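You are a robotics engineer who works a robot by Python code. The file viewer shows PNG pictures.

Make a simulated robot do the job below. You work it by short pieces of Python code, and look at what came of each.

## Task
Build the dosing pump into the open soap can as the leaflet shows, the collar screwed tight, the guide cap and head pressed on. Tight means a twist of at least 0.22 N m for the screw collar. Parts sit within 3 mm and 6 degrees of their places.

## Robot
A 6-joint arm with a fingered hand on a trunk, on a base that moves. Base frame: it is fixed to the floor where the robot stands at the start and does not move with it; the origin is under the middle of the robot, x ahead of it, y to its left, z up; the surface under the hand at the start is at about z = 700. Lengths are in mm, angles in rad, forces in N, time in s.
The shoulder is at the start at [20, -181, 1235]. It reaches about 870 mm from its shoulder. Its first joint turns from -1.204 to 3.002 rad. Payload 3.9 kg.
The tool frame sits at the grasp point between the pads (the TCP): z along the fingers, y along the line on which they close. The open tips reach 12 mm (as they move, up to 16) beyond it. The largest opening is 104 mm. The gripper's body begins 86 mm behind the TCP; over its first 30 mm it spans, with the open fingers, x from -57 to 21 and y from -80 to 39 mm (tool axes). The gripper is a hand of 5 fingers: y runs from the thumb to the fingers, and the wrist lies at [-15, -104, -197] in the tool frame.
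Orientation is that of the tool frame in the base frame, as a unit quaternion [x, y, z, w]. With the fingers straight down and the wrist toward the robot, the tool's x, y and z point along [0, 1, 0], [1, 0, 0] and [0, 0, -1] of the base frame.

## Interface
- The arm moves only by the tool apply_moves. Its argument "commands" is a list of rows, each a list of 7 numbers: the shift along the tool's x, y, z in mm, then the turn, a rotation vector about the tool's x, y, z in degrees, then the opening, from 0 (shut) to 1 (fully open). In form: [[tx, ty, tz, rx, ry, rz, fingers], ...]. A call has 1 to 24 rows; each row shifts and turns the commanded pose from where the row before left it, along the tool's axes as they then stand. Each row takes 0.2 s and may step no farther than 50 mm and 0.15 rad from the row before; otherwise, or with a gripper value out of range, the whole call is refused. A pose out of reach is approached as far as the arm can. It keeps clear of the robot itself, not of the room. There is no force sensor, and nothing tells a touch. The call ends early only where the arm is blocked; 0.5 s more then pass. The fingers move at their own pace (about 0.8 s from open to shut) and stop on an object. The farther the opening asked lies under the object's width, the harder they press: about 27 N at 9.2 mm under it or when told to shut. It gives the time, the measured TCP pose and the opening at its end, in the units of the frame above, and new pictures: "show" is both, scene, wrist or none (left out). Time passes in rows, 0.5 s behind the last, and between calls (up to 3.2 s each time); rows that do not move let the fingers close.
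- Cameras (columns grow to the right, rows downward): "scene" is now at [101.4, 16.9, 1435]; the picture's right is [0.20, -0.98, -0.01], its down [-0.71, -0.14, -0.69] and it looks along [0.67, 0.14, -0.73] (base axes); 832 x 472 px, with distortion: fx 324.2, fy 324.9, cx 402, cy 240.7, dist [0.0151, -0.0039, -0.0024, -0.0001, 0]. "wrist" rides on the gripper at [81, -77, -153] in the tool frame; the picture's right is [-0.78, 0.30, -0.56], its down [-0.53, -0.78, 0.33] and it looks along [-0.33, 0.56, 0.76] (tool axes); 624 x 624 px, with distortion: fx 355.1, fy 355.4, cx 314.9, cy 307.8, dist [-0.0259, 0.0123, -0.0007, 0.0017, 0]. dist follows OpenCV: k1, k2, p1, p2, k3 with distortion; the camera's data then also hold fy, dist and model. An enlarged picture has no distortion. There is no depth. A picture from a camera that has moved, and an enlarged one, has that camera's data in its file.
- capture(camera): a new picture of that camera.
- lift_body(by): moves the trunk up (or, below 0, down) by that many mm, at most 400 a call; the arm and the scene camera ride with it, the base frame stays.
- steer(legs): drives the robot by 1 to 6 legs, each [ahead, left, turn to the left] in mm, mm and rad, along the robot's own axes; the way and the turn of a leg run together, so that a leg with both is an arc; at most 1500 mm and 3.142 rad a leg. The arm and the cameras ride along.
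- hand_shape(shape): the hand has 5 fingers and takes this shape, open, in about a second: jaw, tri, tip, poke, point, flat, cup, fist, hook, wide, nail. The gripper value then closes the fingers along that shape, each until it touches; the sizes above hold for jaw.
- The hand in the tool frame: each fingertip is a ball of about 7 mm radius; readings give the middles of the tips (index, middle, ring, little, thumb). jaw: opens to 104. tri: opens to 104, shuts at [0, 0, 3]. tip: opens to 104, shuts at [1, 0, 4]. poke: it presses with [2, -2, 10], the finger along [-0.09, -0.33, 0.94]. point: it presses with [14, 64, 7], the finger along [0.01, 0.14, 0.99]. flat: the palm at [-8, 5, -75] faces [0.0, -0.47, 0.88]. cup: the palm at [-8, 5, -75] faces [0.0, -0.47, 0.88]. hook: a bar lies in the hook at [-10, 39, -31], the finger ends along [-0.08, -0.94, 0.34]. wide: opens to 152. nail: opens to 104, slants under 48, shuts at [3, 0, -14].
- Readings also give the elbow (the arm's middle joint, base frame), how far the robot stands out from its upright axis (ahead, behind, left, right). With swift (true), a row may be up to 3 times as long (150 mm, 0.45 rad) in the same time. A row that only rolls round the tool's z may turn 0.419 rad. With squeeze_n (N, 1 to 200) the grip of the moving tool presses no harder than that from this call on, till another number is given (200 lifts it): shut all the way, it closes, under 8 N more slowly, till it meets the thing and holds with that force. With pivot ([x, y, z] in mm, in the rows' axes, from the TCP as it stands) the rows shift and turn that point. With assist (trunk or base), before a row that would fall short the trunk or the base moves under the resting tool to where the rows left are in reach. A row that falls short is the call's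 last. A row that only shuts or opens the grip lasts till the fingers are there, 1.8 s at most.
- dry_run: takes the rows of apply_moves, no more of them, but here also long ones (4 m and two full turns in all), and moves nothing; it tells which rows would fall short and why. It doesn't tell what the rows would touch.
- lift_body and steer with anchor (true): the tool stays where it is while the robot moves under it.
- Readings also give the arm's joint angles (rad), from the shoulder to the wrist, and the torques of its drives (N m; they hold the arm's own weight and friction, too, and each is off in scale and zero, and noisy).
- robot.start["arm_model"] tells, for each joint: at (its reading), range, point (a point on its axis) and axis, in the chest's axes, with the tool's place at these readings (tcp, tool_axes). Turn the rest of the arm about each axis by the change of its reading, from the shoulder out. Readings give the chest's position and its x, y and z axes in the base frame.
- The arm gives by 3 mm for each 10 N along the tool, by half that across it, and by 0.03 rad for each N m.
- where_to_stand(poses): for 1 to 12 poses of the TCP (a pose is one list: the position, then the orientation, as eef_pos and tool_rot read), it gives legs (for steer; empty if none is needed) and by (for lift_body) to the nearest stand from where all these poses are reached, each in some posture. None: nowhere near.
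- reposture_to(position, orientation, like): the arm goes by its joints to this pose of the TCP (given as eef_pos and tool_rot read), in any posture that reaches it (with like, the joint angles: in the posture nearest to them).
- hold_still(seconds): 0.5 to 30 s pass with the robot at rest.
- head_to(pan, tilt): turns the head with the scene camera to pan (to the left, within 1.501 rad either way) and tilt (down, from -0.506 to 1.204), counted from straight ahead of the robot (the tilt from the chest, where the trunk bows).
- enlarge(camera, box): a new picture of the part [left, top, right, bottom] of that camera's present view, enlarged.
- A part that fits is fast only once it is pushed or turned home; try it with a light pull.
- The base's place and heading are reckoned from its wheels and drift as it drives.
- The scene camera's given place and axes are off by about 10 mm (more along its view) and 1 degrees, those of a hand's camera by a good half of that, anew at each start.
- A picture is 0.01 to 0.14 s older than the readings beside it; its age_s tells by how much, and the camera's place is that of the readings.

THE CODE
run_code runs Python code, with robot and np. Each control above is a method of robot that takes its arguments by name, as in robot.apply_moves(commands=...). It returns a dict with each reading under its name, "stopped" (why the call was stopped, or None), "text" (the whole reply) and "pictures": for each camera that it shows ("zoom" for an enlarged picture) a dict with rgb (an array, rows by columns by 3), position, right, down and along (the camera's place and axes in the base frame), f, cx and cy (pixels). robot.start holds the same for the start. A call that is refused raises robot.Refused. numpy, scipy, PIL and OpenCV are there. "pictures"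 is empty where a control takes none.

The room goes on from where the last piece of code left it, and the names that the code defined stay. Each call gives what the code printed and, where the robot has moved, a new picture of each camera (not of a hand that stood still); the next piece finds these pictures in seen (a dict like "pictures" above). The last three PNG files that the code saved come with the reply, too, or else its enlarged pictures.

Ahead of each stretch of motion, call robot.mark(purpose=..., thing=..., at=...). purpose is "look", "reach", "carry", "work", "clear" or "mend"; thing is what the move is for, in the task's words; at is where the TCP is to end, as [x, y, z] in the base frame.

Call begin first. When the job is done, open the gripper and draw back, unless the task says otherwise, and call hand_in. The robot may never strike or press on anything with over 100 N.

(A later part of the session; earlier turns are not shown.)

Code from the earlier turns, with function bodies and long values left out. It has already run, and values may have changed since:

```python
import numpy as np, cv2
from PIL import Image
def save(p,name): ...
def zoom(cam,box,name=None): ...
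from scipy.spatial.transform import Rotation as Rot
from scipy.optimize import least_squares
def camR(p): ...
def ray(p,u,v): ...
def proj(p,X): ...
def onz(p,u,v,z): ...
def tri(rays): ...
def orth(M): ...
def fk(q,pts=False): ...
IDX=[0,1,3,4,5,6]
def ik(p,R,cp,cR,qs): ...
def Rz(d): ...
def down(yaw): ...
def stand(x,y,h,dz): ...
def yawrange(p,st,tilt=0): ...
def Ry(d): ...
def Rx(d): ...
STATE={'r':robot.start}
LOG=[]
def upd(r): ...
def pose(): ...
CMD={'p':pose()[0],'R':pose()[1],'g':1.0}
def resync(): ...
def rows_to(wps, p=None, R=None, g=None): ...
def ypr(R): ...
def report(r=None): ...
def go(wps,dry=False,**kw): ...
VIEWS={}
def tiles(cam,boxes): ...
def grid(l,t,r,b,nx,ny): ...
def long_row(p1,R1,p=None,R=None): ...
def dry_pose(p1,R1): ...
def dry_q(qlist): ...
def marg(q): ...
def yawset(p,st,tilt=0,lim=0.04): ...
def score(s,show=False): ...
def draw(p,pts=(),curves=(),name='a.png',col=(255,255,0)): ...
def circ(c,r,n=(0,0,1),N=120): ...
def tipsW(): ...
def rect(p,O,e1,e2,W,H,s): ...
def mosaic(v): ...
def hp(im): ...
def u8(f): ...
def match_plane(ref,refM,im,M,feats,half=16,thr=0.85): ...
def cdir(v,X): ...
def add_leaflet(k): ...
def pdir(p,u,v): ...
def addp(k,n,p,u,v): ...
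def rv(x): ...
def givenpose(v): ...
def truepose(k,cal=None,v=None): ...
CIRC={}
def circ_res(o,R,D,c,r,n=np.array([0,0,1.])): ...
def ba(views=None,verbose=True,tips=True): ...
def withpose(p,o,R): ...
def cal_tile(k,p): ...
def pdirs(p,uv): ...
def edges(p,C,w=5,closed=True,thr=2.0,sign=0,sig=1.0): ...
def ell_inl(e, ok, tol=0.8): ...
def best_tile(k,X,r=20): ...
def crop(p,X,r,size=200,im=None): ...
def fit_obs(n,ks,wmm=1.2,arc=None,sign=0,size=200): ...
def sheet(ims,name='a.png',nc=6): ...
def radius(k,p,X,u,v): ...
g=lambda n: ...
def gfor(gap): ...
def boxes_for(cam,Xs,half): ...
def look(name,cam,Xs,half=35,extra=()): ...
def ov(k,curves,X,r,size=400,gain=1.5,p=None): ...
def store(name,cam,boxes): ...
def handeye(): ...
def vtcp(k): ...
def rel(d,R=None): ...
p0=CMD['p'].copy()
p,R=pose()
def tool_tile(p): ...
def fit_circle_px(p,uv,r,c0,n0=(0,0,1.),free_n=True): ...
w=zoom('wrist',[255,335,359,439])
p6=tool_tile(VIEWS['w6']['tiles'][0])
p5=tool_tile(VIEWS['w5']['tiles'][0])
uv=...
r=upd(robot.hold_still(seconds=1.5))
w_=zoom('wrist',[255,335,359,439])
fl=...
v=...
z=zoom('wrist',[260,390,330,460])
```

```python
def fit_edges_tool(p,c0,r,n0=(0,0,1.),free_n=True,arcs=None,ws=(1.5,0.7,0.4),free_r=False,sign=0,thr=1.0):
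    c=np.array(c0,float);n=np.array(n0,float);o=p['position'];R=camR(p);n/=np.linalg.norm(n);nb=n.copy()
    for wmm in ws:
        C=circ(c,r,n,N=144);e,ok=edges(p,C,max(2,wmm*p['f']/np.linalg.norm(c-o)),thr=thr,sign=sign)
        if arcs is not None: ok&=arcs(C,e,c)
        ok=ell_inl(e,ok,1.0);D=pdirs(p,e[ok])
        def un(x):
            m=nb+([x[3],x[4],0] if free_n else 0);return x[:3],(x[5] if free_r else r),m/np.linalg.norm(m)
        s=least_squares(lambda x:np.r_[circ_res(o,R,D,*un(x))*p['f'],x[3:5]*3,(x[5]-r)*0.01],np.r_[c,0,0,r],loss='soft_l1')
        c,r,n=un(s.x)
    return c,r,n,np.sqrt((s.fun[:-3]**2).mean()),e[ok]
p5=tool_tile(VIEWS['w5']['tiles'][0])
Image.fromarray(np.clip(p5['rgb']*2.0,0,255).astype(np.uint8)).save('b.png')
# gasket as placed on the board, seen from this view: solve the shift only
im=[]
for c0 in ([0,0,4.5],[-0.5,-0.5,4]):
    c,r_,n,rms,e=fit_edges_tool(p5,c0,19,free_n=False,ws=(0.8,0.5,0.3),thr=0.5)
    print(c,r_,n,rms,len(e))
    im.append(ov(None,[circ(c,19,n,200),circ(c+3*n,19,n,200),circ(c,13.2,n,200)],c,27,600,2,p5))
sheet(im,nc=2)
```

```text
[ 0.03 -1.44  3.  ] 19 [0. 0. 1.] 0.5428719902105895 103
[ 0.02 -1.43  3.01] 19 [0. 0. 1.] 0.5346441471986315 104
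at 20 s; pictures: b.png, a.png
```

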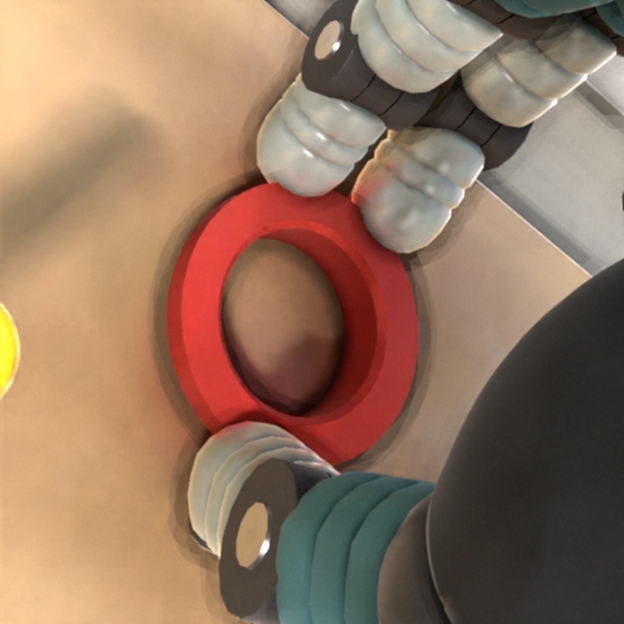

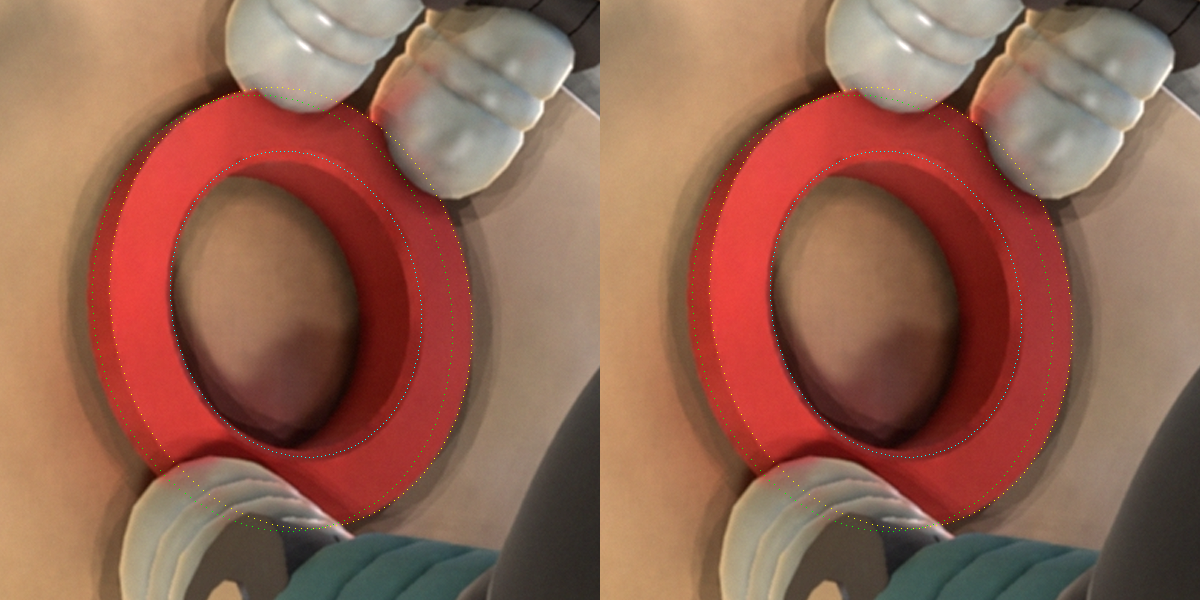

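```python
r=upd(robot.apply_moves(commands=[[0,0,0,0,0,0,0.0]]*2,squeeze_n=3));report();print(r['fingertips'])
wA=zoom('wrist',[255,335,359,439])
r=upd(robot.hold_still(seconds=1.5));report();print(r['fingertips'])
wB=zoom('wrist',[255,335,359,439])
for x in (w,w_,wA,wB):
    c,r_,n,rms,e=fit_edges_tool(tool_tile(x),[-0.3,-4.5,6.4],19,(-0.02,0.18,0.98),ws=(0.9,0.5,0.3),thr=0.4);print(c,n,round(rms,2),len(e))
sheet([np.clip(x['rgb']*1.9,0,255).astype(np.uint8) for x in(wA,wB)],nc=2)
```

```text
t 21.3 stopped None pos [500.9 239.2 784.2] ypr [ 7.87  0.16 -0.01] gap 24.4 | meas-cmd [-0.9  0.2  2.1] [ 0.16  0.01 -0.13]
  q [0.073, 0.044, 0.0, 1.571, -0.162, -1.021, 0.346] tau [11.66, 2.42, -0.07, 9.45, -1.06, 0.58, -0.01]
[[7.8, 17.6, 4.2], [-9.4, 16.9, 3.8], [-24.4, -4.9, -62.8], [-36.9, -5.6, -68.5], [0.9, -21.2, 2.7]]
t 22.8 stopped None pos [500.9 239.2 784.3] ypr [ 7.87  0.16 -0.01] gap 23.7 | meas-cmd [-0.9  0.2  2.2] [ 0.16  0.01 -0.13]
  q [0.073, 0.044, 0.0, 1.571, -0.162, -1.021, 0.346] tau [11.71, 2.73, 0.33, 9.48, -1.0, 0.53, -0.03]
[[7.8, 17.6, 4.2], [-8.4, 17.5, 3.9], [-25.4, -6.3, -61.6], [-37.2, -7.1, -68.0], [0.9, -21.2, 2.7]]
[-0.03 -5.05  5.91] [-0.    0.18  0.98] 0.4 95
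[ 0.35 -4.52  6.47] [-0.04  0.2   0.98] 0.39 95
[-0.09 -4.9   6.7 ] [-0.04  0.18  0.98] 0.33 94
[ 0.05 -4.95  6.83] [-0.05  0.16  0.99] 0.32 95
at 23 s; pictures: scene, wrist, a.png
```

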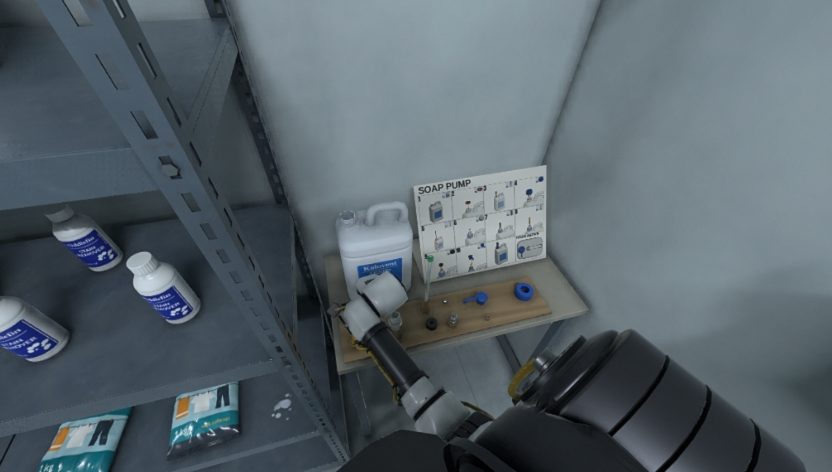

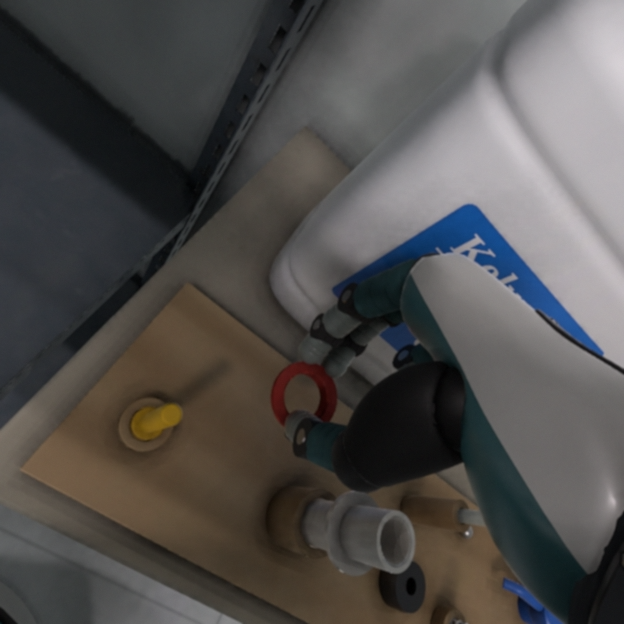

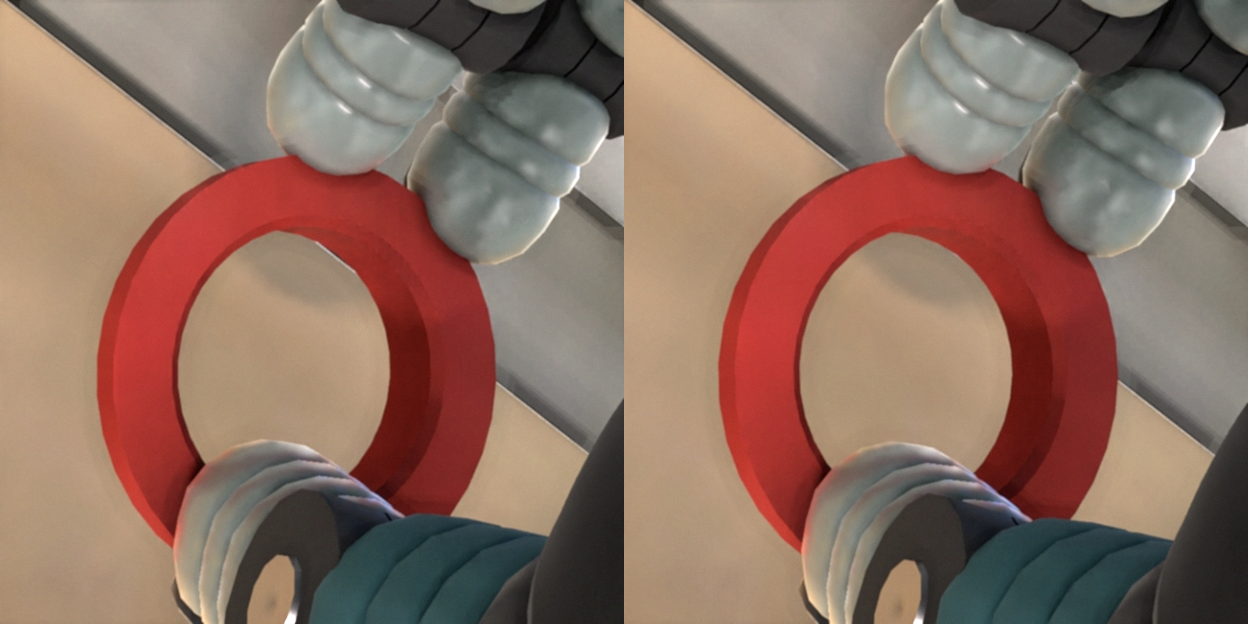

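```python
def chest():
    r=STATE['r'];return np.array(r['chest position']),orth(np.array(r['chest axes']).T)
def align(n):
    n=np.array(n,float)/np.linalg.norm(n);a=np.cross(n,[0,0,1.]);s=np.linalg.norm(a)
    return Rot.from_rotvec(a/s*np.arctan2(s,n[2])).as_matrix() if s>1e-9 else np.eye(3)
def chk(p,R,qs=None):
    q,e=ik(p,R,*chest(),qs if qs is not None else STATE['r']['joint angles']);return q[IDX],round(e,1),round(marg(q),2)
Qg=align([-0.045,0.17,0.985])
for y in (0,20,40,60,80,95):
    print(y,[chk((643,256,z),down(y)@Qg) for z in (995,1040)])
for p,y in [((505,240,900),12),((520,243,1010),25),((570,250,1040),45)]: print(p,chk(p,down(y)))
```

```text
0 [(array([ 0.77,  0.15,  1.26, -0.01, -1.57,  0.36]), np.float64(0.0), np.float64(0.44)), (array([ 0.83,  0.16,  1.3 , -0.01, -1.67,  0.35]), np.float64(0.0), np.float64(0.33))]
20 [(array([ 0.78,  0.21,  1.26,  0.2 , -1.57,  0.03]), np.float64(0.0), np.float64(0.44)), (array([ 0.84,  0.22,  1.3 ,  0.2 , -1.67,  0.04]), np.float64(0.0), np.float64(0.34))]
40 [(array([ 0.83,  0.25,  1.19,  0.39, -1.59, -0.31]), np.float64(0.0), np.float64(0.42)), (array([ 0.89,  0.26,  1.24,  0.4 , -1.69, -0.29]), np.float64(0.0), np.float64(0.32))]
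60 [(array([ 0.91,  0.28,  1.05,  0.54, -1.64, -0.67]), np.float64(0.0), np.float64(0.37)), (array([ 0.97,  0.28,  1.1 ,  0.54, -1.73, -0.63]), np.float64(0.0), np.float64(0.27))]
80 [(array([ 1.04,  0.28,  0.81,  0.6 , -1.69, -1.05]), np.float64(0.0), np.float64(0.32)), (array([ 1.09,  0.28,  0.88,  0.6 , -1.79, -1.  ]), np.float64(0.0), np.float64(0.22))]
95 [(array([ 1.23,  0.26,  0.46,  0.57, -1.67, -1.39]), np.float64(0.0), np.float64(0.11)), (array([ 1.23,  0.26,  0.61,  0.58, -1.8 , -1.31]), np.float64(0.0), np.float64(0.21))]
(505, 240, 900) (array([ 0.15,  0.09,  1.87, -0.05, -1.39,  0.23]), np.float64(0.0), np.float64(0.16))
(520, 243, 1010) (array([ 0.34,  0.23,  2.02,  0.23, -1.7 ,  0.09]), np.float64(0.0), np.float64(0.31))
(570, 250, 1040) (array([ 0.54,  0.36,  1.8 ,  0.58, -1.69, -0.18]), np.float64(0.0), np.float64(0.32))
at 23 s; pictures: none, as the robot has not moved
```

```python
NK=CIRC['neckI'][:3].copy();cg=np.array([0.05,-4.95,6.83])
Rp=down(68)@Qg
wp=[((503,240,900),down(12),None,35),((520,243,1000),down(26),None,35),((565,249,1042),down(44)@align([-0.02,0.08,1]),None,30),(NK+[0,0,48]-Rp@cg,Rp,None,25)]
go(wp,dry=True)
r=go(wp)
print(r['fingertips'])
p,R=pose()
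v=look('w7','wrist',[NK,p+R@cg],[28,27],extra=[[312,416,520,624]])
s=look('s7','scene',[NK+[0,0,25]],[45])
sheet([v['tiles'][0]['rgb'],v['tiles'][1]['rgb']],nc=2);save(s['tiles'][0],'b.png')
```

```text
14 every row is in reach
fingertips at the last pose, as now bent (base frame): [[643.0, 282.0, 1036.0], [658.0, 276.0, 1035.0], [672.0, 257.0, 1102.0], [683.0, 252.0, 1108.0], [636.0, 244.0, 1043.0]]
t 26.1 stopped None pos [ 645.6  263.8 1040.8] ypr [67.91  2.57  9.62] gap 23.7 | meas-cmd [-0.21  1.95 -0.85] [ 0.16 -0.07  0.12]
  q [1.005, 0.274, 0.0, 1.049, 0.571, -1.765, -0.761] tau [23.78, 4.59, -0.16, 8.96, -0.16, 0.17, 0.04]
[[7.8, 17.6, 4.2], [-8.4, 17.5, 3.9], [-25.4, -6.3, -61.6], [-37.2, -7.1, -68.0], [0.1, -21.2, 3.1]]
at 26 s; pictures: scene, wrist, a.png, b.png
```

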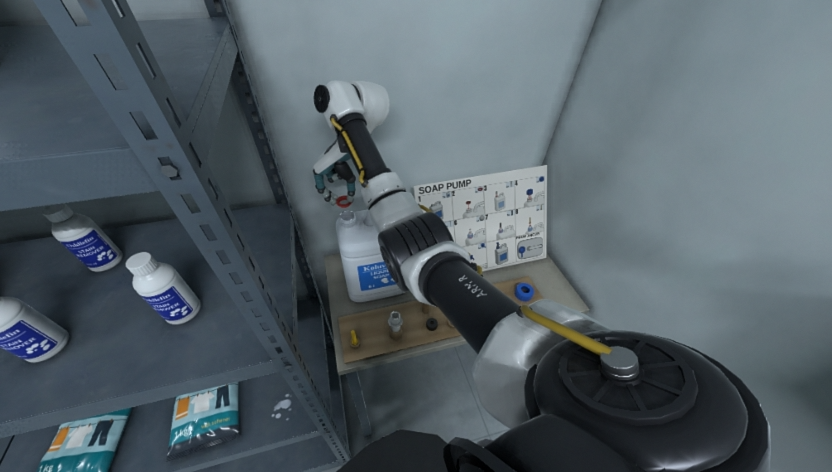

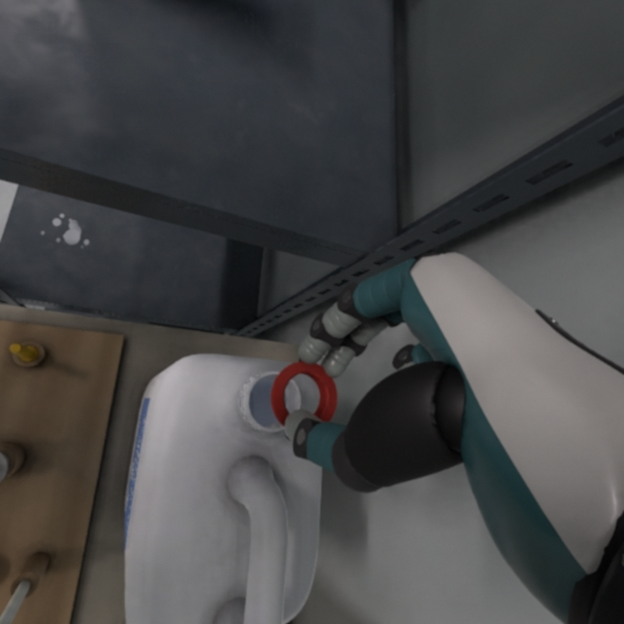

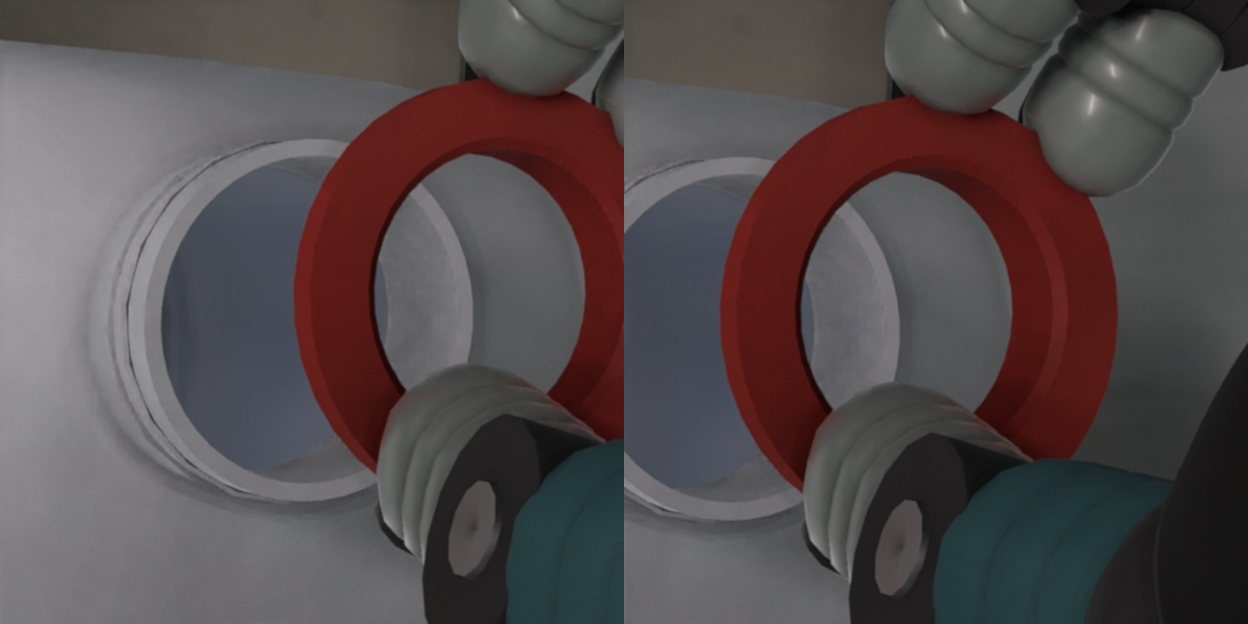

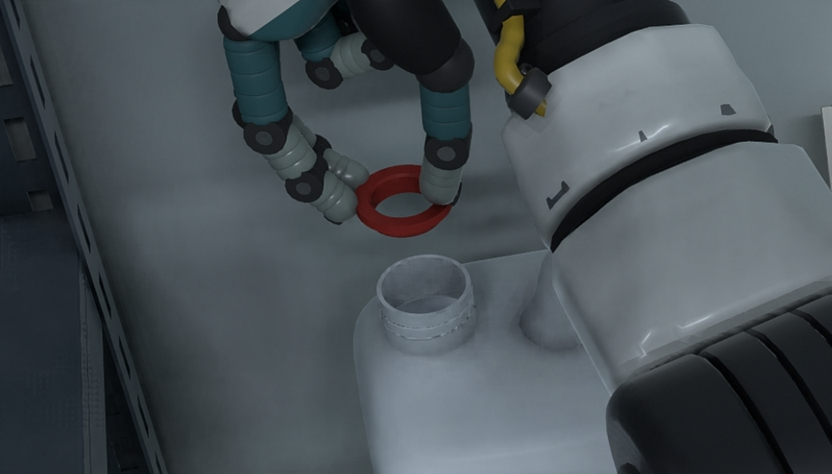

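```python
VIEWS['w7']['tiles']+=tiles('wrist',[[0,305,104,409],[0,415,104,519]])
VIEWS['s7']['tiles']+=tiles('scene',[[420,160,555,240],[420,225,555,305],[335,295,474,374]])
add_leaflet('s7')
CIRC['neckO']=np.r_[CIRC['neckI'][:3],19.05];CIRC['pistO']=np.r_[g('piston'),4.2]
ims=fit_obs('neckI',['w7','s7'],1.0)+fit_obs('bodyO',['s7'],1.0,arc=(-1,0.3))+fit_obs('capI',['s7'],1.0,sign=1)
pp=cal_tile('w7',VIEWS['w7']['tiles'][3]);print(proj(pp,g('piston')))
ims.append(ov('w7',[circ(g('piston'),4.2)],g('piston'),12,200,1.5,pp))
sheet(ims,nc=5)
```

```text
s7 62
[[ 97.19 256.35]]
at 26 s; pictures: a.png
```

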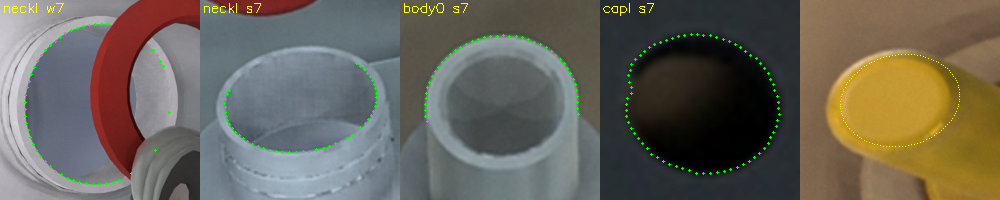

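```python
def uncrop(p,X,r,size,u,v):
    _,M=crop(p,np.array(X,float),r,size);return (np.array([u,v])-M[:,2])/M[0,0]
addp('w7','piston',pp,*uncrop(pp,g('piston'),12,200,93.5,101))
ba()
def fit_multi(ps,c0,r,n0=(0,0,1.),free_n=True,free_r=False,ws=(1.2,0.6,0.4),arc=None,thr=0.5,sign=0,nprior=3):
    c=np.array(c0,float);n=np.array(n0,float);n/=np.linalg.norm(n);nb=n.copy();r0=r
    for wmm in ws:
        obs=[]
        for p in ps:
            o=p['position'];C=circ(c,r,n,N=120);e,ok=edges(p,C,max(2,wmm*p['f']/np.linalg.norm(c-o)),thr=thr,sign=sign)
            if arc is not None:
                h=o-c;h-=n*(h@n);h/=np.linalg.norm(h);a=(C-c)@h/r;ok&=(a>=arc[0])&(a<=arc[1])
            ok=ell_inl(e,ok,1.0);obs.append((o,camR(p),pdirs(p,e[ok]),p['f'],e[ok]))
        def un(x):
            m=nb+([x[3],x[4],0] if free_n else 0);return x[:3],(x[5] if free_r else r0),m/np.linalg.norm(m)
        s=least_squares(lambda x:np.r_[np.concatenate([circ_res(o,R,D,*un(x))*f for o,R,D,f,_ in obs]),x[3:5]*nprior,(x[5]-r0)*0.01],np.r_[c,0,0,r],loss='soft_l1')
        c,r,n=un(s.x)
    ims=[]
    for p,ob in zip(ps,obs):
        im=ov(None,[circ(c,r,n,100)],c,r*1.5,300,1.6,p);_,M=crop(p,c,r*1.5,300)
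        for q in ob[4]@M[:,:2].T+M[:,2]: cv2.circle(im,(int(round(q[0])),int(round(q[1]))),1,(0,255,0),-1)
        ims.append(im)
    print('fit',c,'r',round(r,2),'n',np.round(n,3).tolist(),'rms',round(np.sqrt((s.fun[:-3]**2).mean()),2),[len(o[2]) for o in obs])
    return c,r,n,ims
p,R=vtcp('w7');print('vtcp',p,ypr(R),'cmd',CMD['p'])
pw=cal_tile('w7',VIEWS['w7']['tiles'][1]);ps_=cal_tile('s7',VIEWS['s7']['tiles'][0])
c1,_,n1,i1=fit_multi([pw],p+R@cg,19,-R@[-0.05,0.16,0.99])
c2,_,n2,i2=fit_multi([pw,ps_],c1,19,n1,ws=(0.8,0.5,0.4))
print('gasket - neck',c2-CIRC['neckI'][:3],'in tool',R.T@(c2-p),-R.T@n2)
sheet(i1+i2,nc=3)
```

```text
w0 [ 0.12 -0.37  0.31 -0.05  0.01 -0.  ]  pts rms 0.11
s0 [-0.1   0.09  0.1  -0.01  0.01  0.01]  pts rms 0.32 neckI 0.4 gasO 0.2 bodyO 0.2 capI 0.3
s1 [ 0.09 -0.14 -0.06 -0.   -0.02 -0.02]  pts rms 0.16 neckI 0.2 gasO 0.1 bodyO 0.1 capI 0.3
w1 [-0.1   0.41 -0.17 -0.    0.02  0.03]  pts rms 0.13
w2 [-0.64  0.33  0.03  0.05 -0.02 -0.04]  pts rms 0.19 gasO 0.2 bodyO 0.3 capI 0.4
s2 [-0.03  0.06  0.    0.   -0.01  0.  ]  pts rms 0.10
w3 [-0.27 -0.22  0.31  0.03  0.01 -0.02]  pts rms 0.27 neckI 0.1 gasO 0.2 bodyO 0.4 capI 0.2
s3 [ 0.02  0.05 -0.02  0.   -0.01 -0.  ]  pts rms 0.10 neckI 0.2 capI 0.3
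w4 [ 0.59 -0.2  -0.21 -0.01 -0.01  0.02]  gasO 0.2 bodyO 0.5
w7 [ 0.18  0.11 -0.31 -0.01 -0.    0.02]  pts rms 0.15 neckI 0.4
s7 [ 0.15 -0.12  0.02  0.01 -0.    0.01]  pts rms 0.11 neckI 0.2 bodyO 0.3 capI 0.3
tip [-0.2   0.12  0.01]
tip [ 0.23 -0.16 -0.02]
tip [-0.32 -0.31  0.14]
wrist [-0.52 -7.44 -0.   -0.14  0.01 -0.18] +- [0.34 0.36 0.94 0.07 0.07 0.08]
scene [  2.63   1.29 -11.77   0.32   0.27   0.33] +- [0.85 0.88 1.01 0.06 0.07 0.07]
drift [2.76 0.1  0.86]
ball [518.34  18.23 715.13] +- [0.83 0.71 1.47]
head [496.73 -83.88 735.21] +- [0.88 0.81 1.42]
gasket [502.29 241.03 716.48] +- [0.79 0.58 1.79]
body [454.62 181.21 803.98] +- [0.65 0.6  1.22]
piston [453.4  291.35 771.66] +- [0.66 0.48 1.49]
cap [456.4   78.94 724.52] +- [0.81 0.74 1.57]
tube [506.24  81.94 938.4 ] +- [0.76 0.71 1.13]
bodyO [454.7  181.53 804.78  12.  ] +- [0.62 0.46 1.01 0.03]
capI [456.16  79.16 724.66   5.28] +- [0.68 0.53 1.09 0.03]
gasO [502.38 240.95 717.78  18.96] +- [0.67 0.46 1.14 0.06]
neckI [643.47 256.06 987.57  17.12] +- [0.7  0.47 0.89 0.04]
vtcp [ 645.85  263.9  1040.46] [68.01  2.52  9.56] cmd [ 645.81  261.85 1041.65]
fit [ 642.67  258.42 1034.2 ] r 19 n [-0.092, 0.003, 0.996] rms 0.43 [73]
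fit [ 643.35  258.54 1032.65] r 19 n [-0.123, -0.0, 0.992] rms 0.75 [73, 71]
gasket - neck [-0.12  2.48 45.08] in tool [-0.03 -4.53  8.69] [-0.16  0.21  0.97]
at 26 s; pictures: a.png
```

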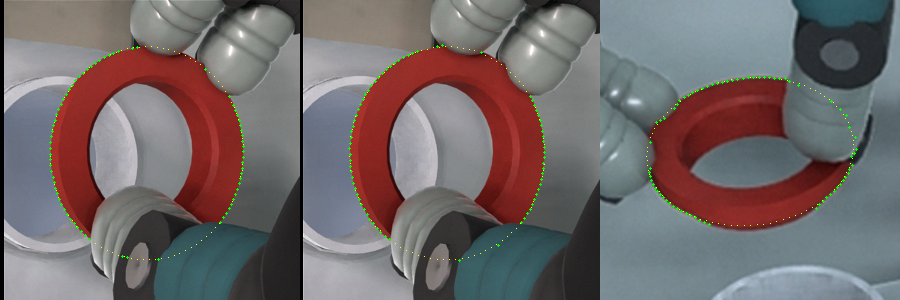

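```python
FAR=(-1,-0.05);NEAR=(0.15,1);ALL=(-1,1)
def fit_rev(ps,c0,n0,rings,free_n=True,free=(),ws=(1.2,0.6,0.4),thr=0.5,nprior=3,size=400,gain=1.7,cprior=0.02,sides=(),quiet=False,view_r=None):
    # rings: [dz along n, radius, arc]; sides: [dz0,dz1,radius] ; free: list of (kind,index,slot)
    c=np.array(c0,float);n=np.array(n0,float);n/=np.linalg.norm(n);nb=n.copy();cb=c.copy()
    rings=[list(x) for x in rings];sides=[list(x) for x in sides];G={'r':rings,'s':sides}
    f0=np.array([G[k][i][j] for k,i,j in free],float)
    a1=np.cross(nb,[0,1,0.01]);a1/=np.linalg.norm(a1);a2=np.cross(nb,a1)
    def un(x):
        m=nb+(x[3]*a1+x[4]*a2 if free_n else 0)
        for (k,i,j),val in zip(free,x[5:]): G[k][i][j]=val
        return x[:3],m/np.linalg.norm(m)
    x=np.r_[c,0,0,f0]
    def sil(o,c,n,z0,z1,r,sg,N=24):
        h=o-c;h-=n*(h@n);d=np.linalg.norm(h);h/=d;t=np.cross(n,h);u=h*(r/d)+sg*t*np.sqrt(1-(r/d)**2)
        return c+r*u+np.outer(np.linspace(z0,z1,N),n),u
    for wmm in ws:
        obs=[]
        for ip,p in enumerate(ps):
            o=p['position'];w=max(2,wmm*p['f']/np.linalg.norm(c-o))
            for i,(dz,r,arc) in enumerate(rings):
                cc=c+dz*n;C=circ(cc,r,n,N=120);e,ok=edges(p,C,w,thr=thr)
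                h=o-cc;h-=n*(h@n);h/=np.linalg.norm(h);a=(C-cc)@h/r;ok&=(a>=arc[0])&(a<=arc[1])
                if ok.sum()>3: obs.append((ip,'r',i,pdirs(p,e[ok]),e[ok]))
            for i,(z0,z1,r) in enumerate(sides):
                for sg in(1,-1):
                    C,_=sil(o,c,n,z0,z1,r,sg);e,ok=edges(p,C,w,closed=False,thr=thr)
                    if ok.sum()>3: obs.append((ip,'s',(i,sg),pdirs(p,e[ok]),e[ok]))
        CR=[camR(p) for p in ps]
        def res(x):
            c,n=un(x);out=[]
            for ip,k,i,D,_ in obs:
                p=ps[ip];o=p['position']
                if k=='r': out.append(circ_res(o,CR[ip],D,c+rings[i][0]*n,rings[i][1],n)*p['f'])
                else:
                    z0,z1,r=sides[i[0]];C,u=sil(o,c,n,z0,z1,r,i[1],2);out.append(D@CR[ip].T@u*p['f'])
            return out
        s=least_squares(lambda x:np.r_[np.concatenate(res(x)),x[3:5]*nprior,(x[:3]-cb)*cprior,(x[5:]-f0)*0.02],x,loss='cauchy',f_scale=0.7)
        x=s.x;c,n=un(x)
    rr=res(x);ims=[];vr=view_r or 1.5*max([q[1] for q in rings]+[q[2] for q in sides])
    zc=np.mean([q[0] for q in rings]+[0.5*(q[0]+q[1]) for q in sides])
    for ip,p in enumerate(ps):
        im=ov(None,[circ(c+dz*n,r,n,80) for dz,r,_ in rings],c+zc*n,vr,size,gain,p);_,M=crop(p,c+zc*n,vr,size)
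        for ob,e in zip(obs,rr):
            if ob[0]==ip:
                for q,ee in zip(ob[4]@M[:,:2].T+M[:,2],e): cv2.circle(im,(int(round(q[0])),int(round(q[1]))),1,(0,255,0) if abs(ee)<1.2 else (255,0,255),-1)
        ims.append(im)
    e=np.concatenate(rr);inl=np.abs(e)<1.2
    if not quiet: print('fit',c,'n',np.round(n,3).tolist(),'free',x[5:],'rms',round(np.sqrt((e[inl]**2).mean()),2),'inl',inl.sum(),'/',len(e))
    return c.copy(),n,x[5:],ims
GAS=[[0,19,FAR],[-3.7,19,NEAR],[0,13.2,FAR],[-8,12.3,(-1,-0.3)],[-0.9,12.3,NEAR]]
c2,n2,fr,ims=fit_rev([pw,ps_],[642.7,258.4,1034.5],[-0.02,0,1],GAS,free=[('r',1,0),('r',2,1),('r',3,0),('r',3,1),('r',4,1)],size=500)
print('gasket - neck',c2-CIRC['neckI'][:3],'in tool',R.T@(c2-p),-R.T@n2)
sheet(ims,nc=2)
```

```text
fit [ 643.31  258.54 1034.67] n [0.0, -0.002, 1.0] free [-3.6  12.14 -8.67 12.54 12.59] rms 0.41 inl 414 / 467
gasket - neck [-0.16  2.48 47.1 ] in tool [ 0.1  -4.88  6.71] [-0.04  0.17  0.98]
at 26 s; pictures: a.png
```

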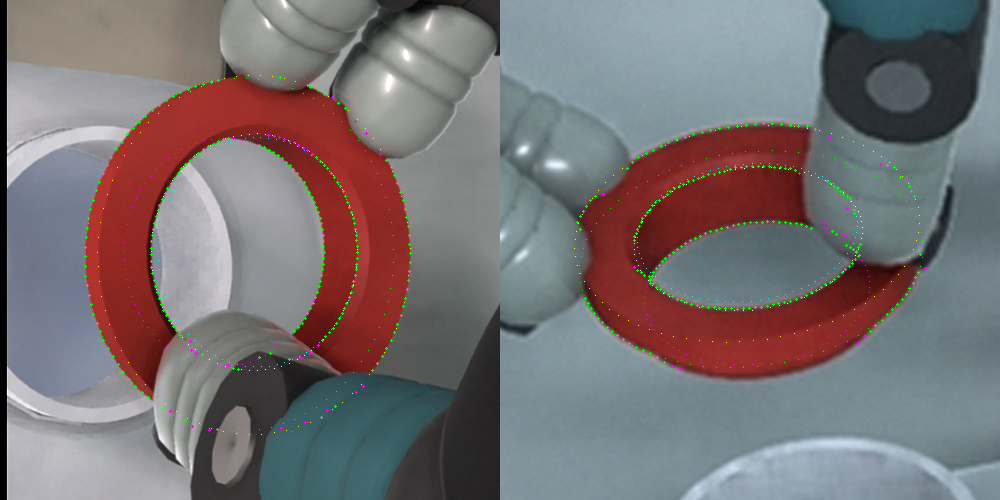

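```python
NECK=[[0,17.1,ALL],[0,19.05,FAR],[0,19.05,NEAR]]
GAS=[[0,19,FAR],[-3.6,19,NEAR],[-8.65,12.5,(-1,-0.3)],[-0.9,12.55,NEAR]]
def both(name,X,hw=30,hs=40):
    v=look('w'+name,'wrist',[X],[hw]);s=look('s'+name,'scene',[X],[hs])
    return cal_tile('w'+name,v['tiles'][0]),cal_tile('s'+name,s['tiles'][0])
def lock(p,c,rings,n=(0,0,1.),ws=(1.8,0.8,0.4),sides=(),thr=0.5):
    # shift this picture's camera so that the fixed thing at c fits; keeps the depth near the given one
    c1,_,_,im=fit_rev([p],c,n,rings,free_n=False,ws=ws,cprior=0.6,quiet=True,sides=sides,thr=thr)
    q=dict(p);q['position']=p['position']+(np.array(c)-c1);print('lock shift',np.array(c)-c1);return q,im[0]
NK=CIRC['neckI'][:3].copy()
p0=CMD['p'].copy()
r=go([(p0+[0.16,-2.48,-22],None,None,22),(p0+[0.16,-2.48,-34.5],None,None,13)])
pw,ps_=both('8',NK+[0,0,6])
sheet([np.clip(pw['rgb']*1.5,0,255).astype(np.uint8),ov(None,[circ(NK,19.05)],NK+[0,0,5],36,624,1.5,ps_)],nc=2)
c2,n2,fr,ims=fit_rev([pw,ps_],NK+[0,0,12.5],[0,0,1],GAS,ws=(2,1,0.5));print(c2-NK)
sheet(ims,'b.png',nc=2)
```

```text
t 27.7 stopped None pos [ 645.4  260.8 1008.7] ypr [67.81  2.47  9.49] gap 23.7 | meas-cmd [-0.57  1.43  1.55] [ 0.24 -0.21  0.01]
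  q [0.962, 0.276, 0.0, 1.025, 0.572, -1.7, -0.789] tau [23.47, 4.64, 0.03, 9.39, -0.21, 0.07, 0.01]
fit [ 642.89  255.18 1002.35] n [-0.009, -0.005, 1.0] free [] rms 0.48 inl 308 / 353
[-0.58 -0.88 14.77]
at 28 s; pictures: scene, wrist, a.png, b.png
```

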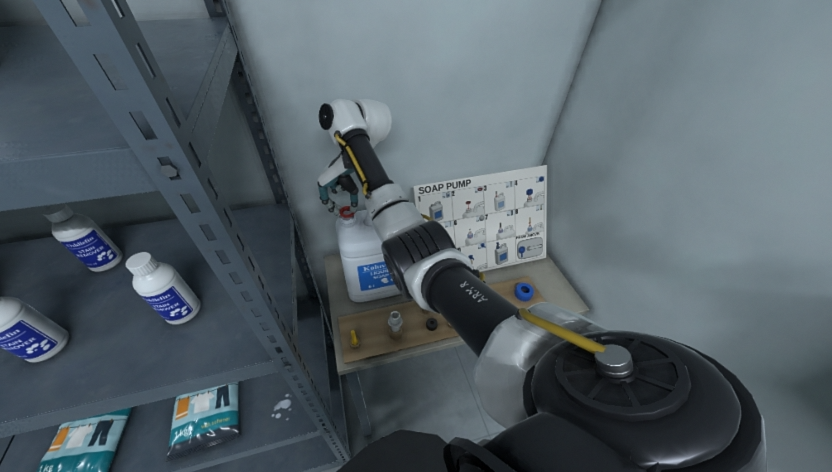

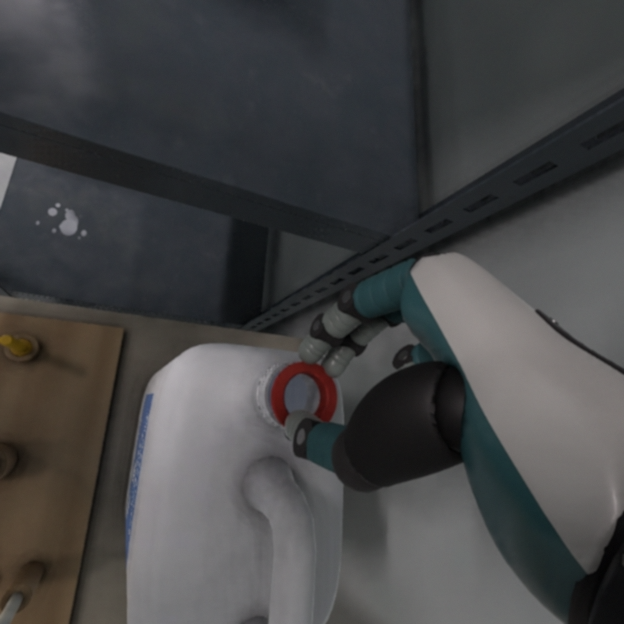

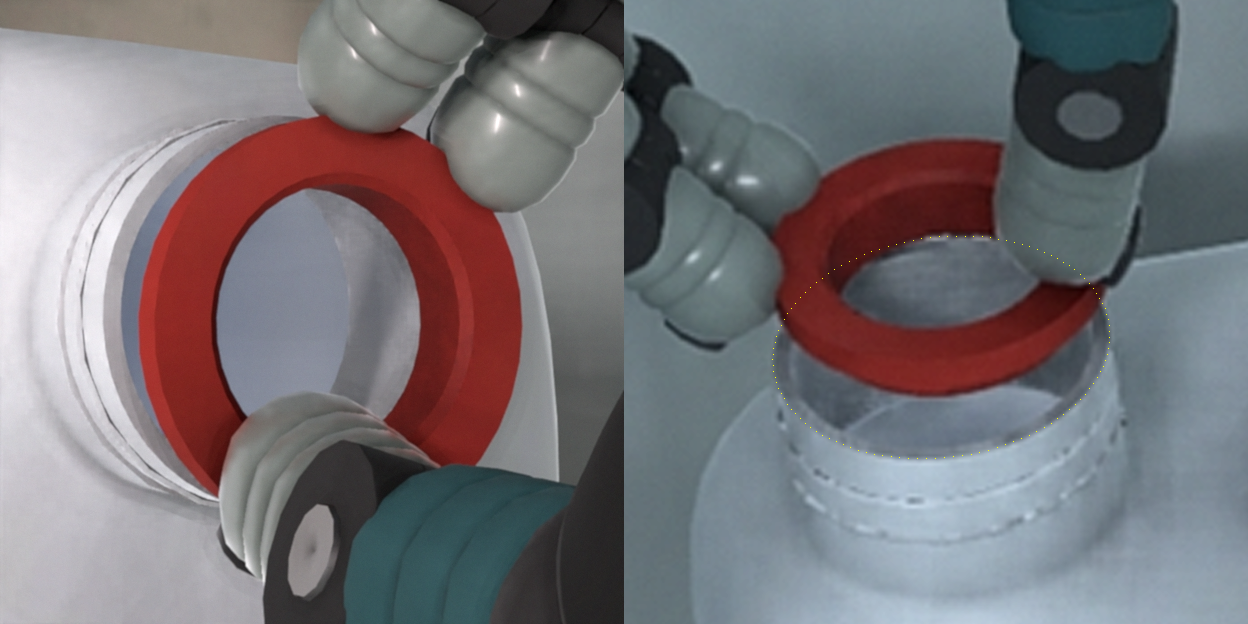

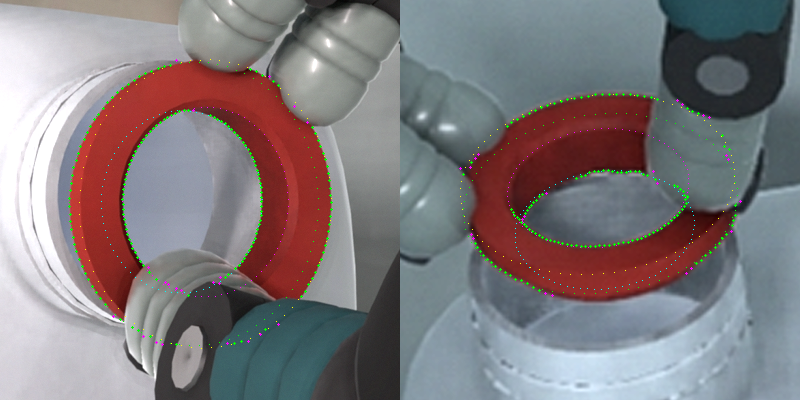

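```python
NECKN=[[0,17.1,(0.2,1)],[0,19.05,(0.2,1)]]
qw,i1=lock(pw,NK,NECKN,ws=(0.9,0.6,0.4));qs,i2=lock(ps_,NK,NECKN,ws=(0.8,0.6,0.4))
c2,n2,fr,ims=fit_rev([qw,qs],c2,n2,GAS,ws=(1,0.5));print(c2-NK)
sheet([i1,i2],nc=2)
```

```text
lock shift [-0.56 -0.56  1.78]
lock shift [-0.16 -0.03  0.23]
fit [ 643.08  254.78 1002.35] n [-0.023, -0.004, 1.0] free [] rms 0.54 inl 281 / 361
[-0.39 -1.28 14.78]
at 28 s; pictures: a.png
```

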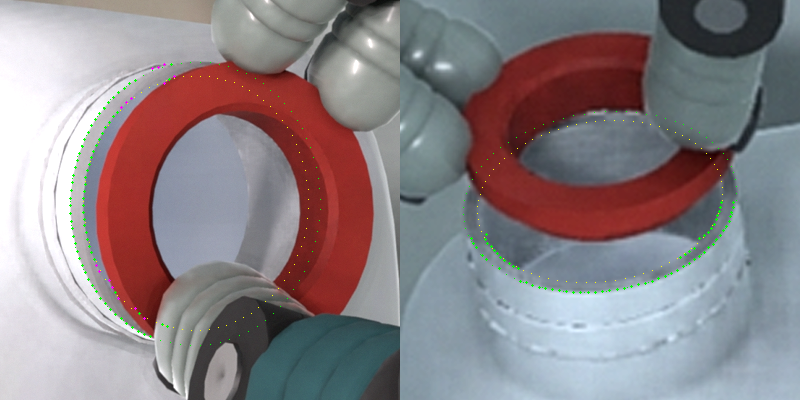

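```python
p0=CMD['p'].copy()
r=go([(p0+[0.5,1.0,-4],None,None,5),(p0+[0.5,1.0,-9.8],None,None,4)])
pw,ps_=both('9',NK+[0,0,3])
c2,n2,fr,ims=fit_rev([pw,ps_],NK+[0,0,5],[0,0,1],GAS,ws=(1.5,0.8,0.5));print(c2-NK)
sheet([np.clip(pw['rgb']*1.5,0,255).astype(np.uint8),ov(None,[circ(NK,19.05)],NK+[0,0,5],36,624,1.5,ps_)],nc=2)
```

```text
t 28.6 stopped None pos [645.3 261.1 999.8] ypr [67.8   2.58  9.51] gap 23.7 | meas-cmd [-1.17  0.73  2.45] [ 0.26 -0.1   0.  ]
  q [0.956, 0.271, 0.0, 1.004, 0.569, -1.676, -0.799] tau [23.91, 4.08, -0.02, 8.61, -0.3, 0.28, -0.08]
fit [643.24 256.23 992.79] n [-0.009, -0.004, 1.0] free [] rms 0.37 inl 281 / 338
[-0.23  0.17  5.22]
at 29 s; pictures: scene, wrist, a.png
```

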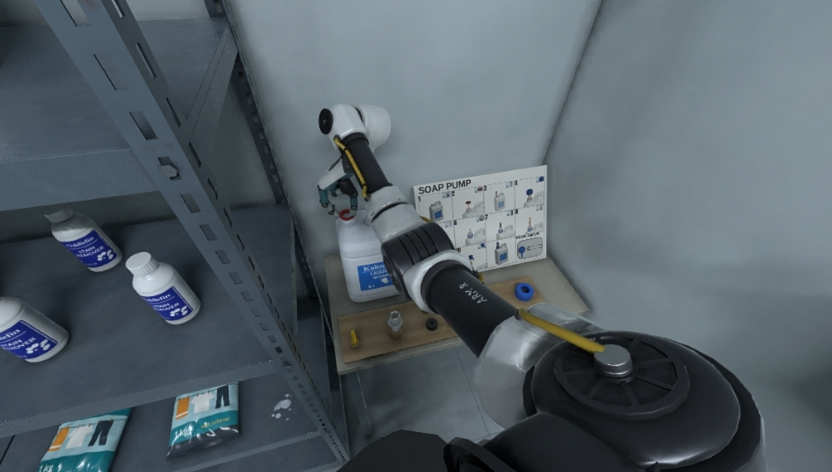

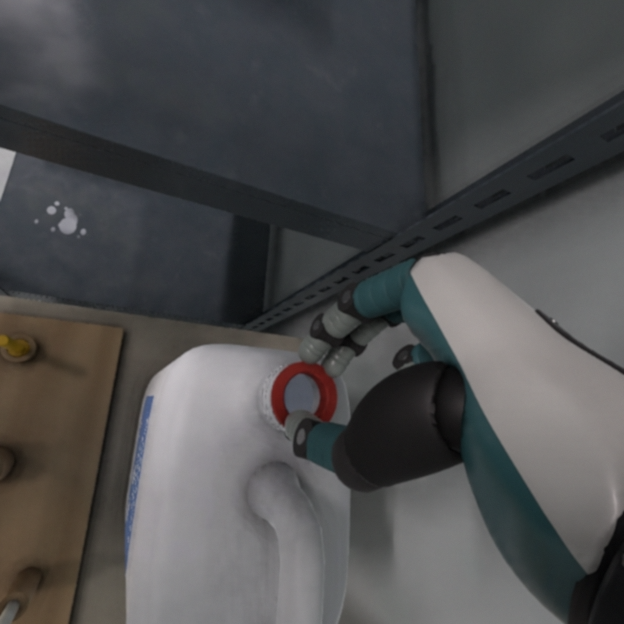

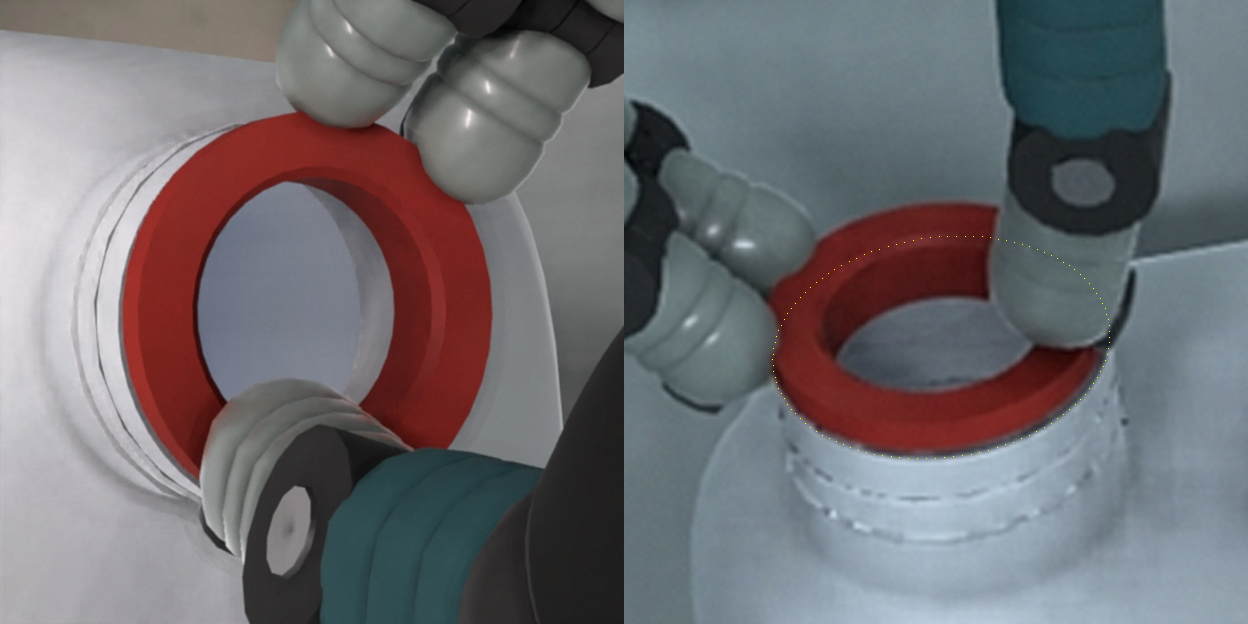

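```python
p0=CMD['p'].copy()
go([(p0+[0,0,-1.0],None,None,4)])
robot.mark(purpose='clear',thing='red gasket',at=[float(p0[0]),float(p0[1]),1030.])
r=go([(None,None,0.42),(p0+[0,0,12],None,None,13),(p0+[-8,-2,38],None,None,30)])
print(r['fingertips'])
pw,ps_=both('10',NK+[0,0,3])
c2,n2,fr,ims=fit_rev([pw,ps_],NK+[0,0,3.6],[0,0,1],GAS,ws=(1.5,0.8,0.5));print(c2-NK)
sheet([np.clip(pw['rgb']*1.5,0,255).astype(np.uint8),ov(None,[circ(NK,19.05)],NK+[0,0,5],36,624,1.5,ps_)],nc=2)
B=CIRC['bodyO'][:3].copy()
BODY=[[0,12,FAR],[-25,19,FAR],[-27.5,19,NEAR],[-62,17.5,NEAR]]
pb=[best_tile(k,B-[0,0,30],30) for k in('w3','w4','s7','s0')]
sheet([ov(None,[circ(B+[0,0,dz],r_) for dz,r_,_ in BODY]+[circ(B+[0,0,-95],17.5)],B-[0,0,35],55,420,1.5,p) for p in pb[1:]],'b.png',nc=3)
```

```text
t 29.1 stopped None pos [645.1 262.7 998.6] ypr [67.81  2.45  9.6 ] gap 23.7 | meas-cmd [-1.37  2.33  2.25] [ 0.13 -0.19  0.02]
  q [0.953, 0.271, 0.0, 1.004, 0.569, -1.674, -0.799] tau [23.14, 4.03, 0.05, 9.22, -0.23, 0.26, -0.1]
t 31.2 stopped None pos [ 637.2  259.4 1035.9] ypr [67.81  2.43  9.71] gap 43.5 | meas-cmd [-1.27  1.03  0.55] [ 0.02 -0.17  0.02]
  q [0.962, 0.283, 0.0, 1.119, 0.588, -1.78, -0.738] tau [24.11, 3.82, -0.02, 8.46, -0.26, 0.18, -0.02]
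[[9.1, 28.8, 3.4], [-7.6, 28.5, 4.3], [-25.0, -6.8, -54.5], [-36.4, -7.9, -62.0], [0.6, -30.1, 3.2]]
fit [642.46 255.92 991.52] n [0.001, 0.002, 1.0] free [] rms 0.35 inl 422 / 428
[-1.01 -0.14  3.94]
Traceback (most recent call last):
  File "code42", line 13, in <module>
    sheet([ov(None,[circ(B+[0,0,dz],r_) for dz,r_,_ in BODY]+[circ(B+[0,0,-95],17.5)],B-[0,0,35],55,420,1.5,p) for p in pb[1:]],'b.png',nc=3)
           ~~^^^^^^^^^^^^^^^^^^^^^^^^^^^^^^^^^^^^^^^^^^^^^^^^^^^^^^^^^^^^^^^^^^^^^^^^^^^^^^^^^^^^^^^^^^^^^^^^^
  File "code26", line 3, in ov
    p=p or best_tile(k,np.array(X,float),min(r,15));im,M=crop(p,np.array(X,float),r,size);im=np.clip(im*float(gain),0,255).astype(np.uint8)
           ~~~~~~~~~^^^^^^^^^^^^^^^^^^^^^^^^^^^^^^^
  File "code22", line 37, in best_tile
    for p in VIEWS[k]['tiles']:
             ~~~~~^^^
KeyError: None
at 31 s; pictures: scene, wrist, a.png
```

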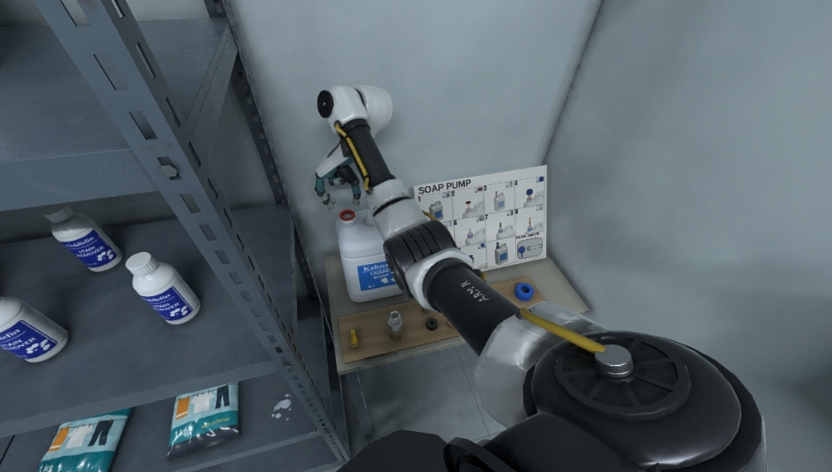

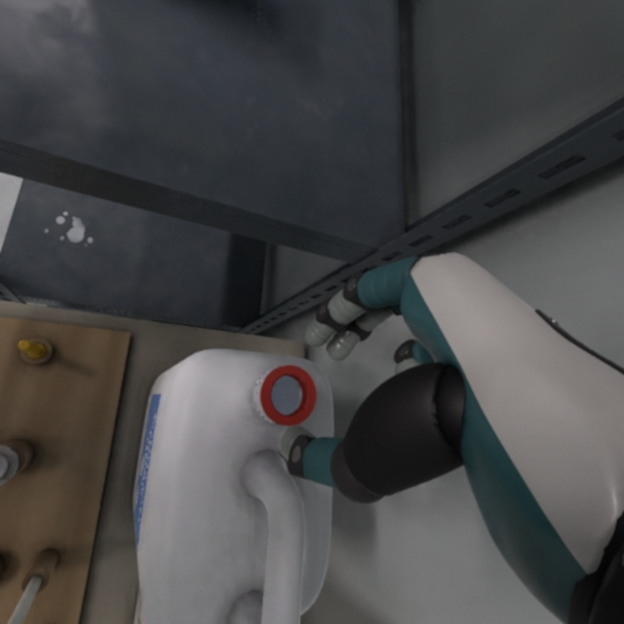

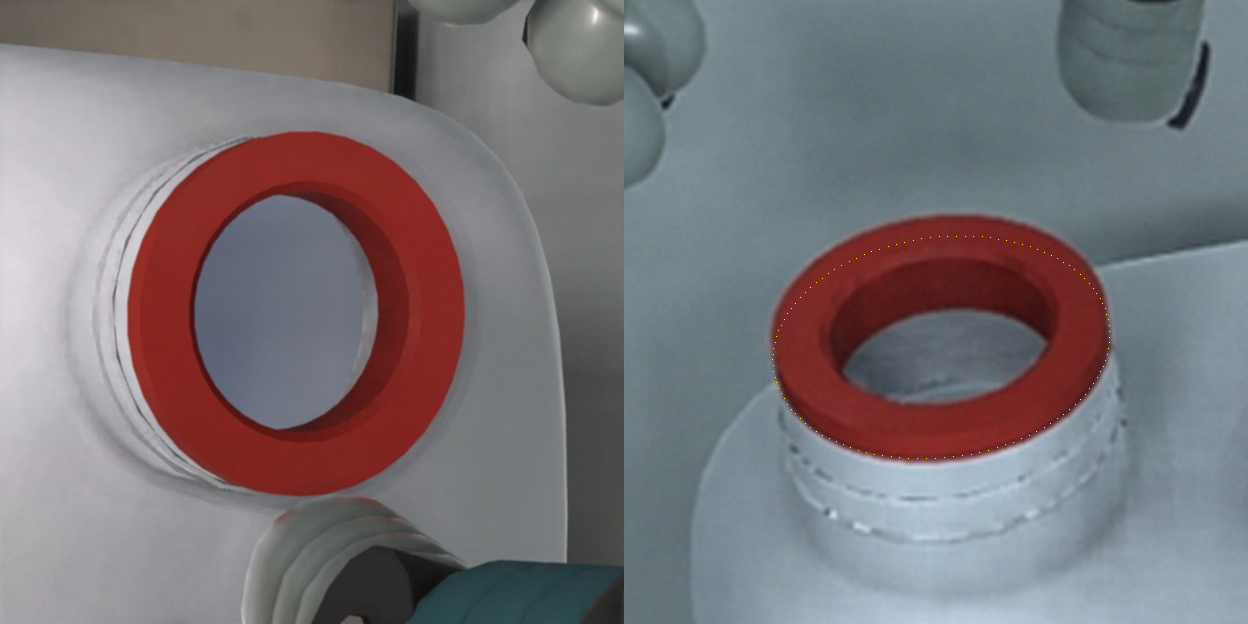

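```python
GK=c2.copy()
s=look('s11','scene',[B-[0,0,40],g('piston')-[0,0,25],g('cap'),np.array([445,18,740.]),g('head'),np.array([490,-221,725.])],45)
pb=[cal_tile('w4',VIEWS['w4']['full']),cal_tile('w3',VIEWS['w3']['tiles'][1]),cal_tile('s11',s['tiles'][0]),best_tile('s0',B-[0,0,30],30)]
BODY=[[0,12,FAR],[-25,19,FAR],[-27.5,19,NEAR],[-62,17.5,NEAR]]
sheet([ov(None,[circ(B+[0,0,dz],r_) for dz,r_,_ in BODY]+[circ(B+[0,0,-95],17.5)],B-[0,0,40],62,560,1.5,p) for p in pb],'a.png',nc=2)
```

```text
at 31 s; pictures: a.png
```

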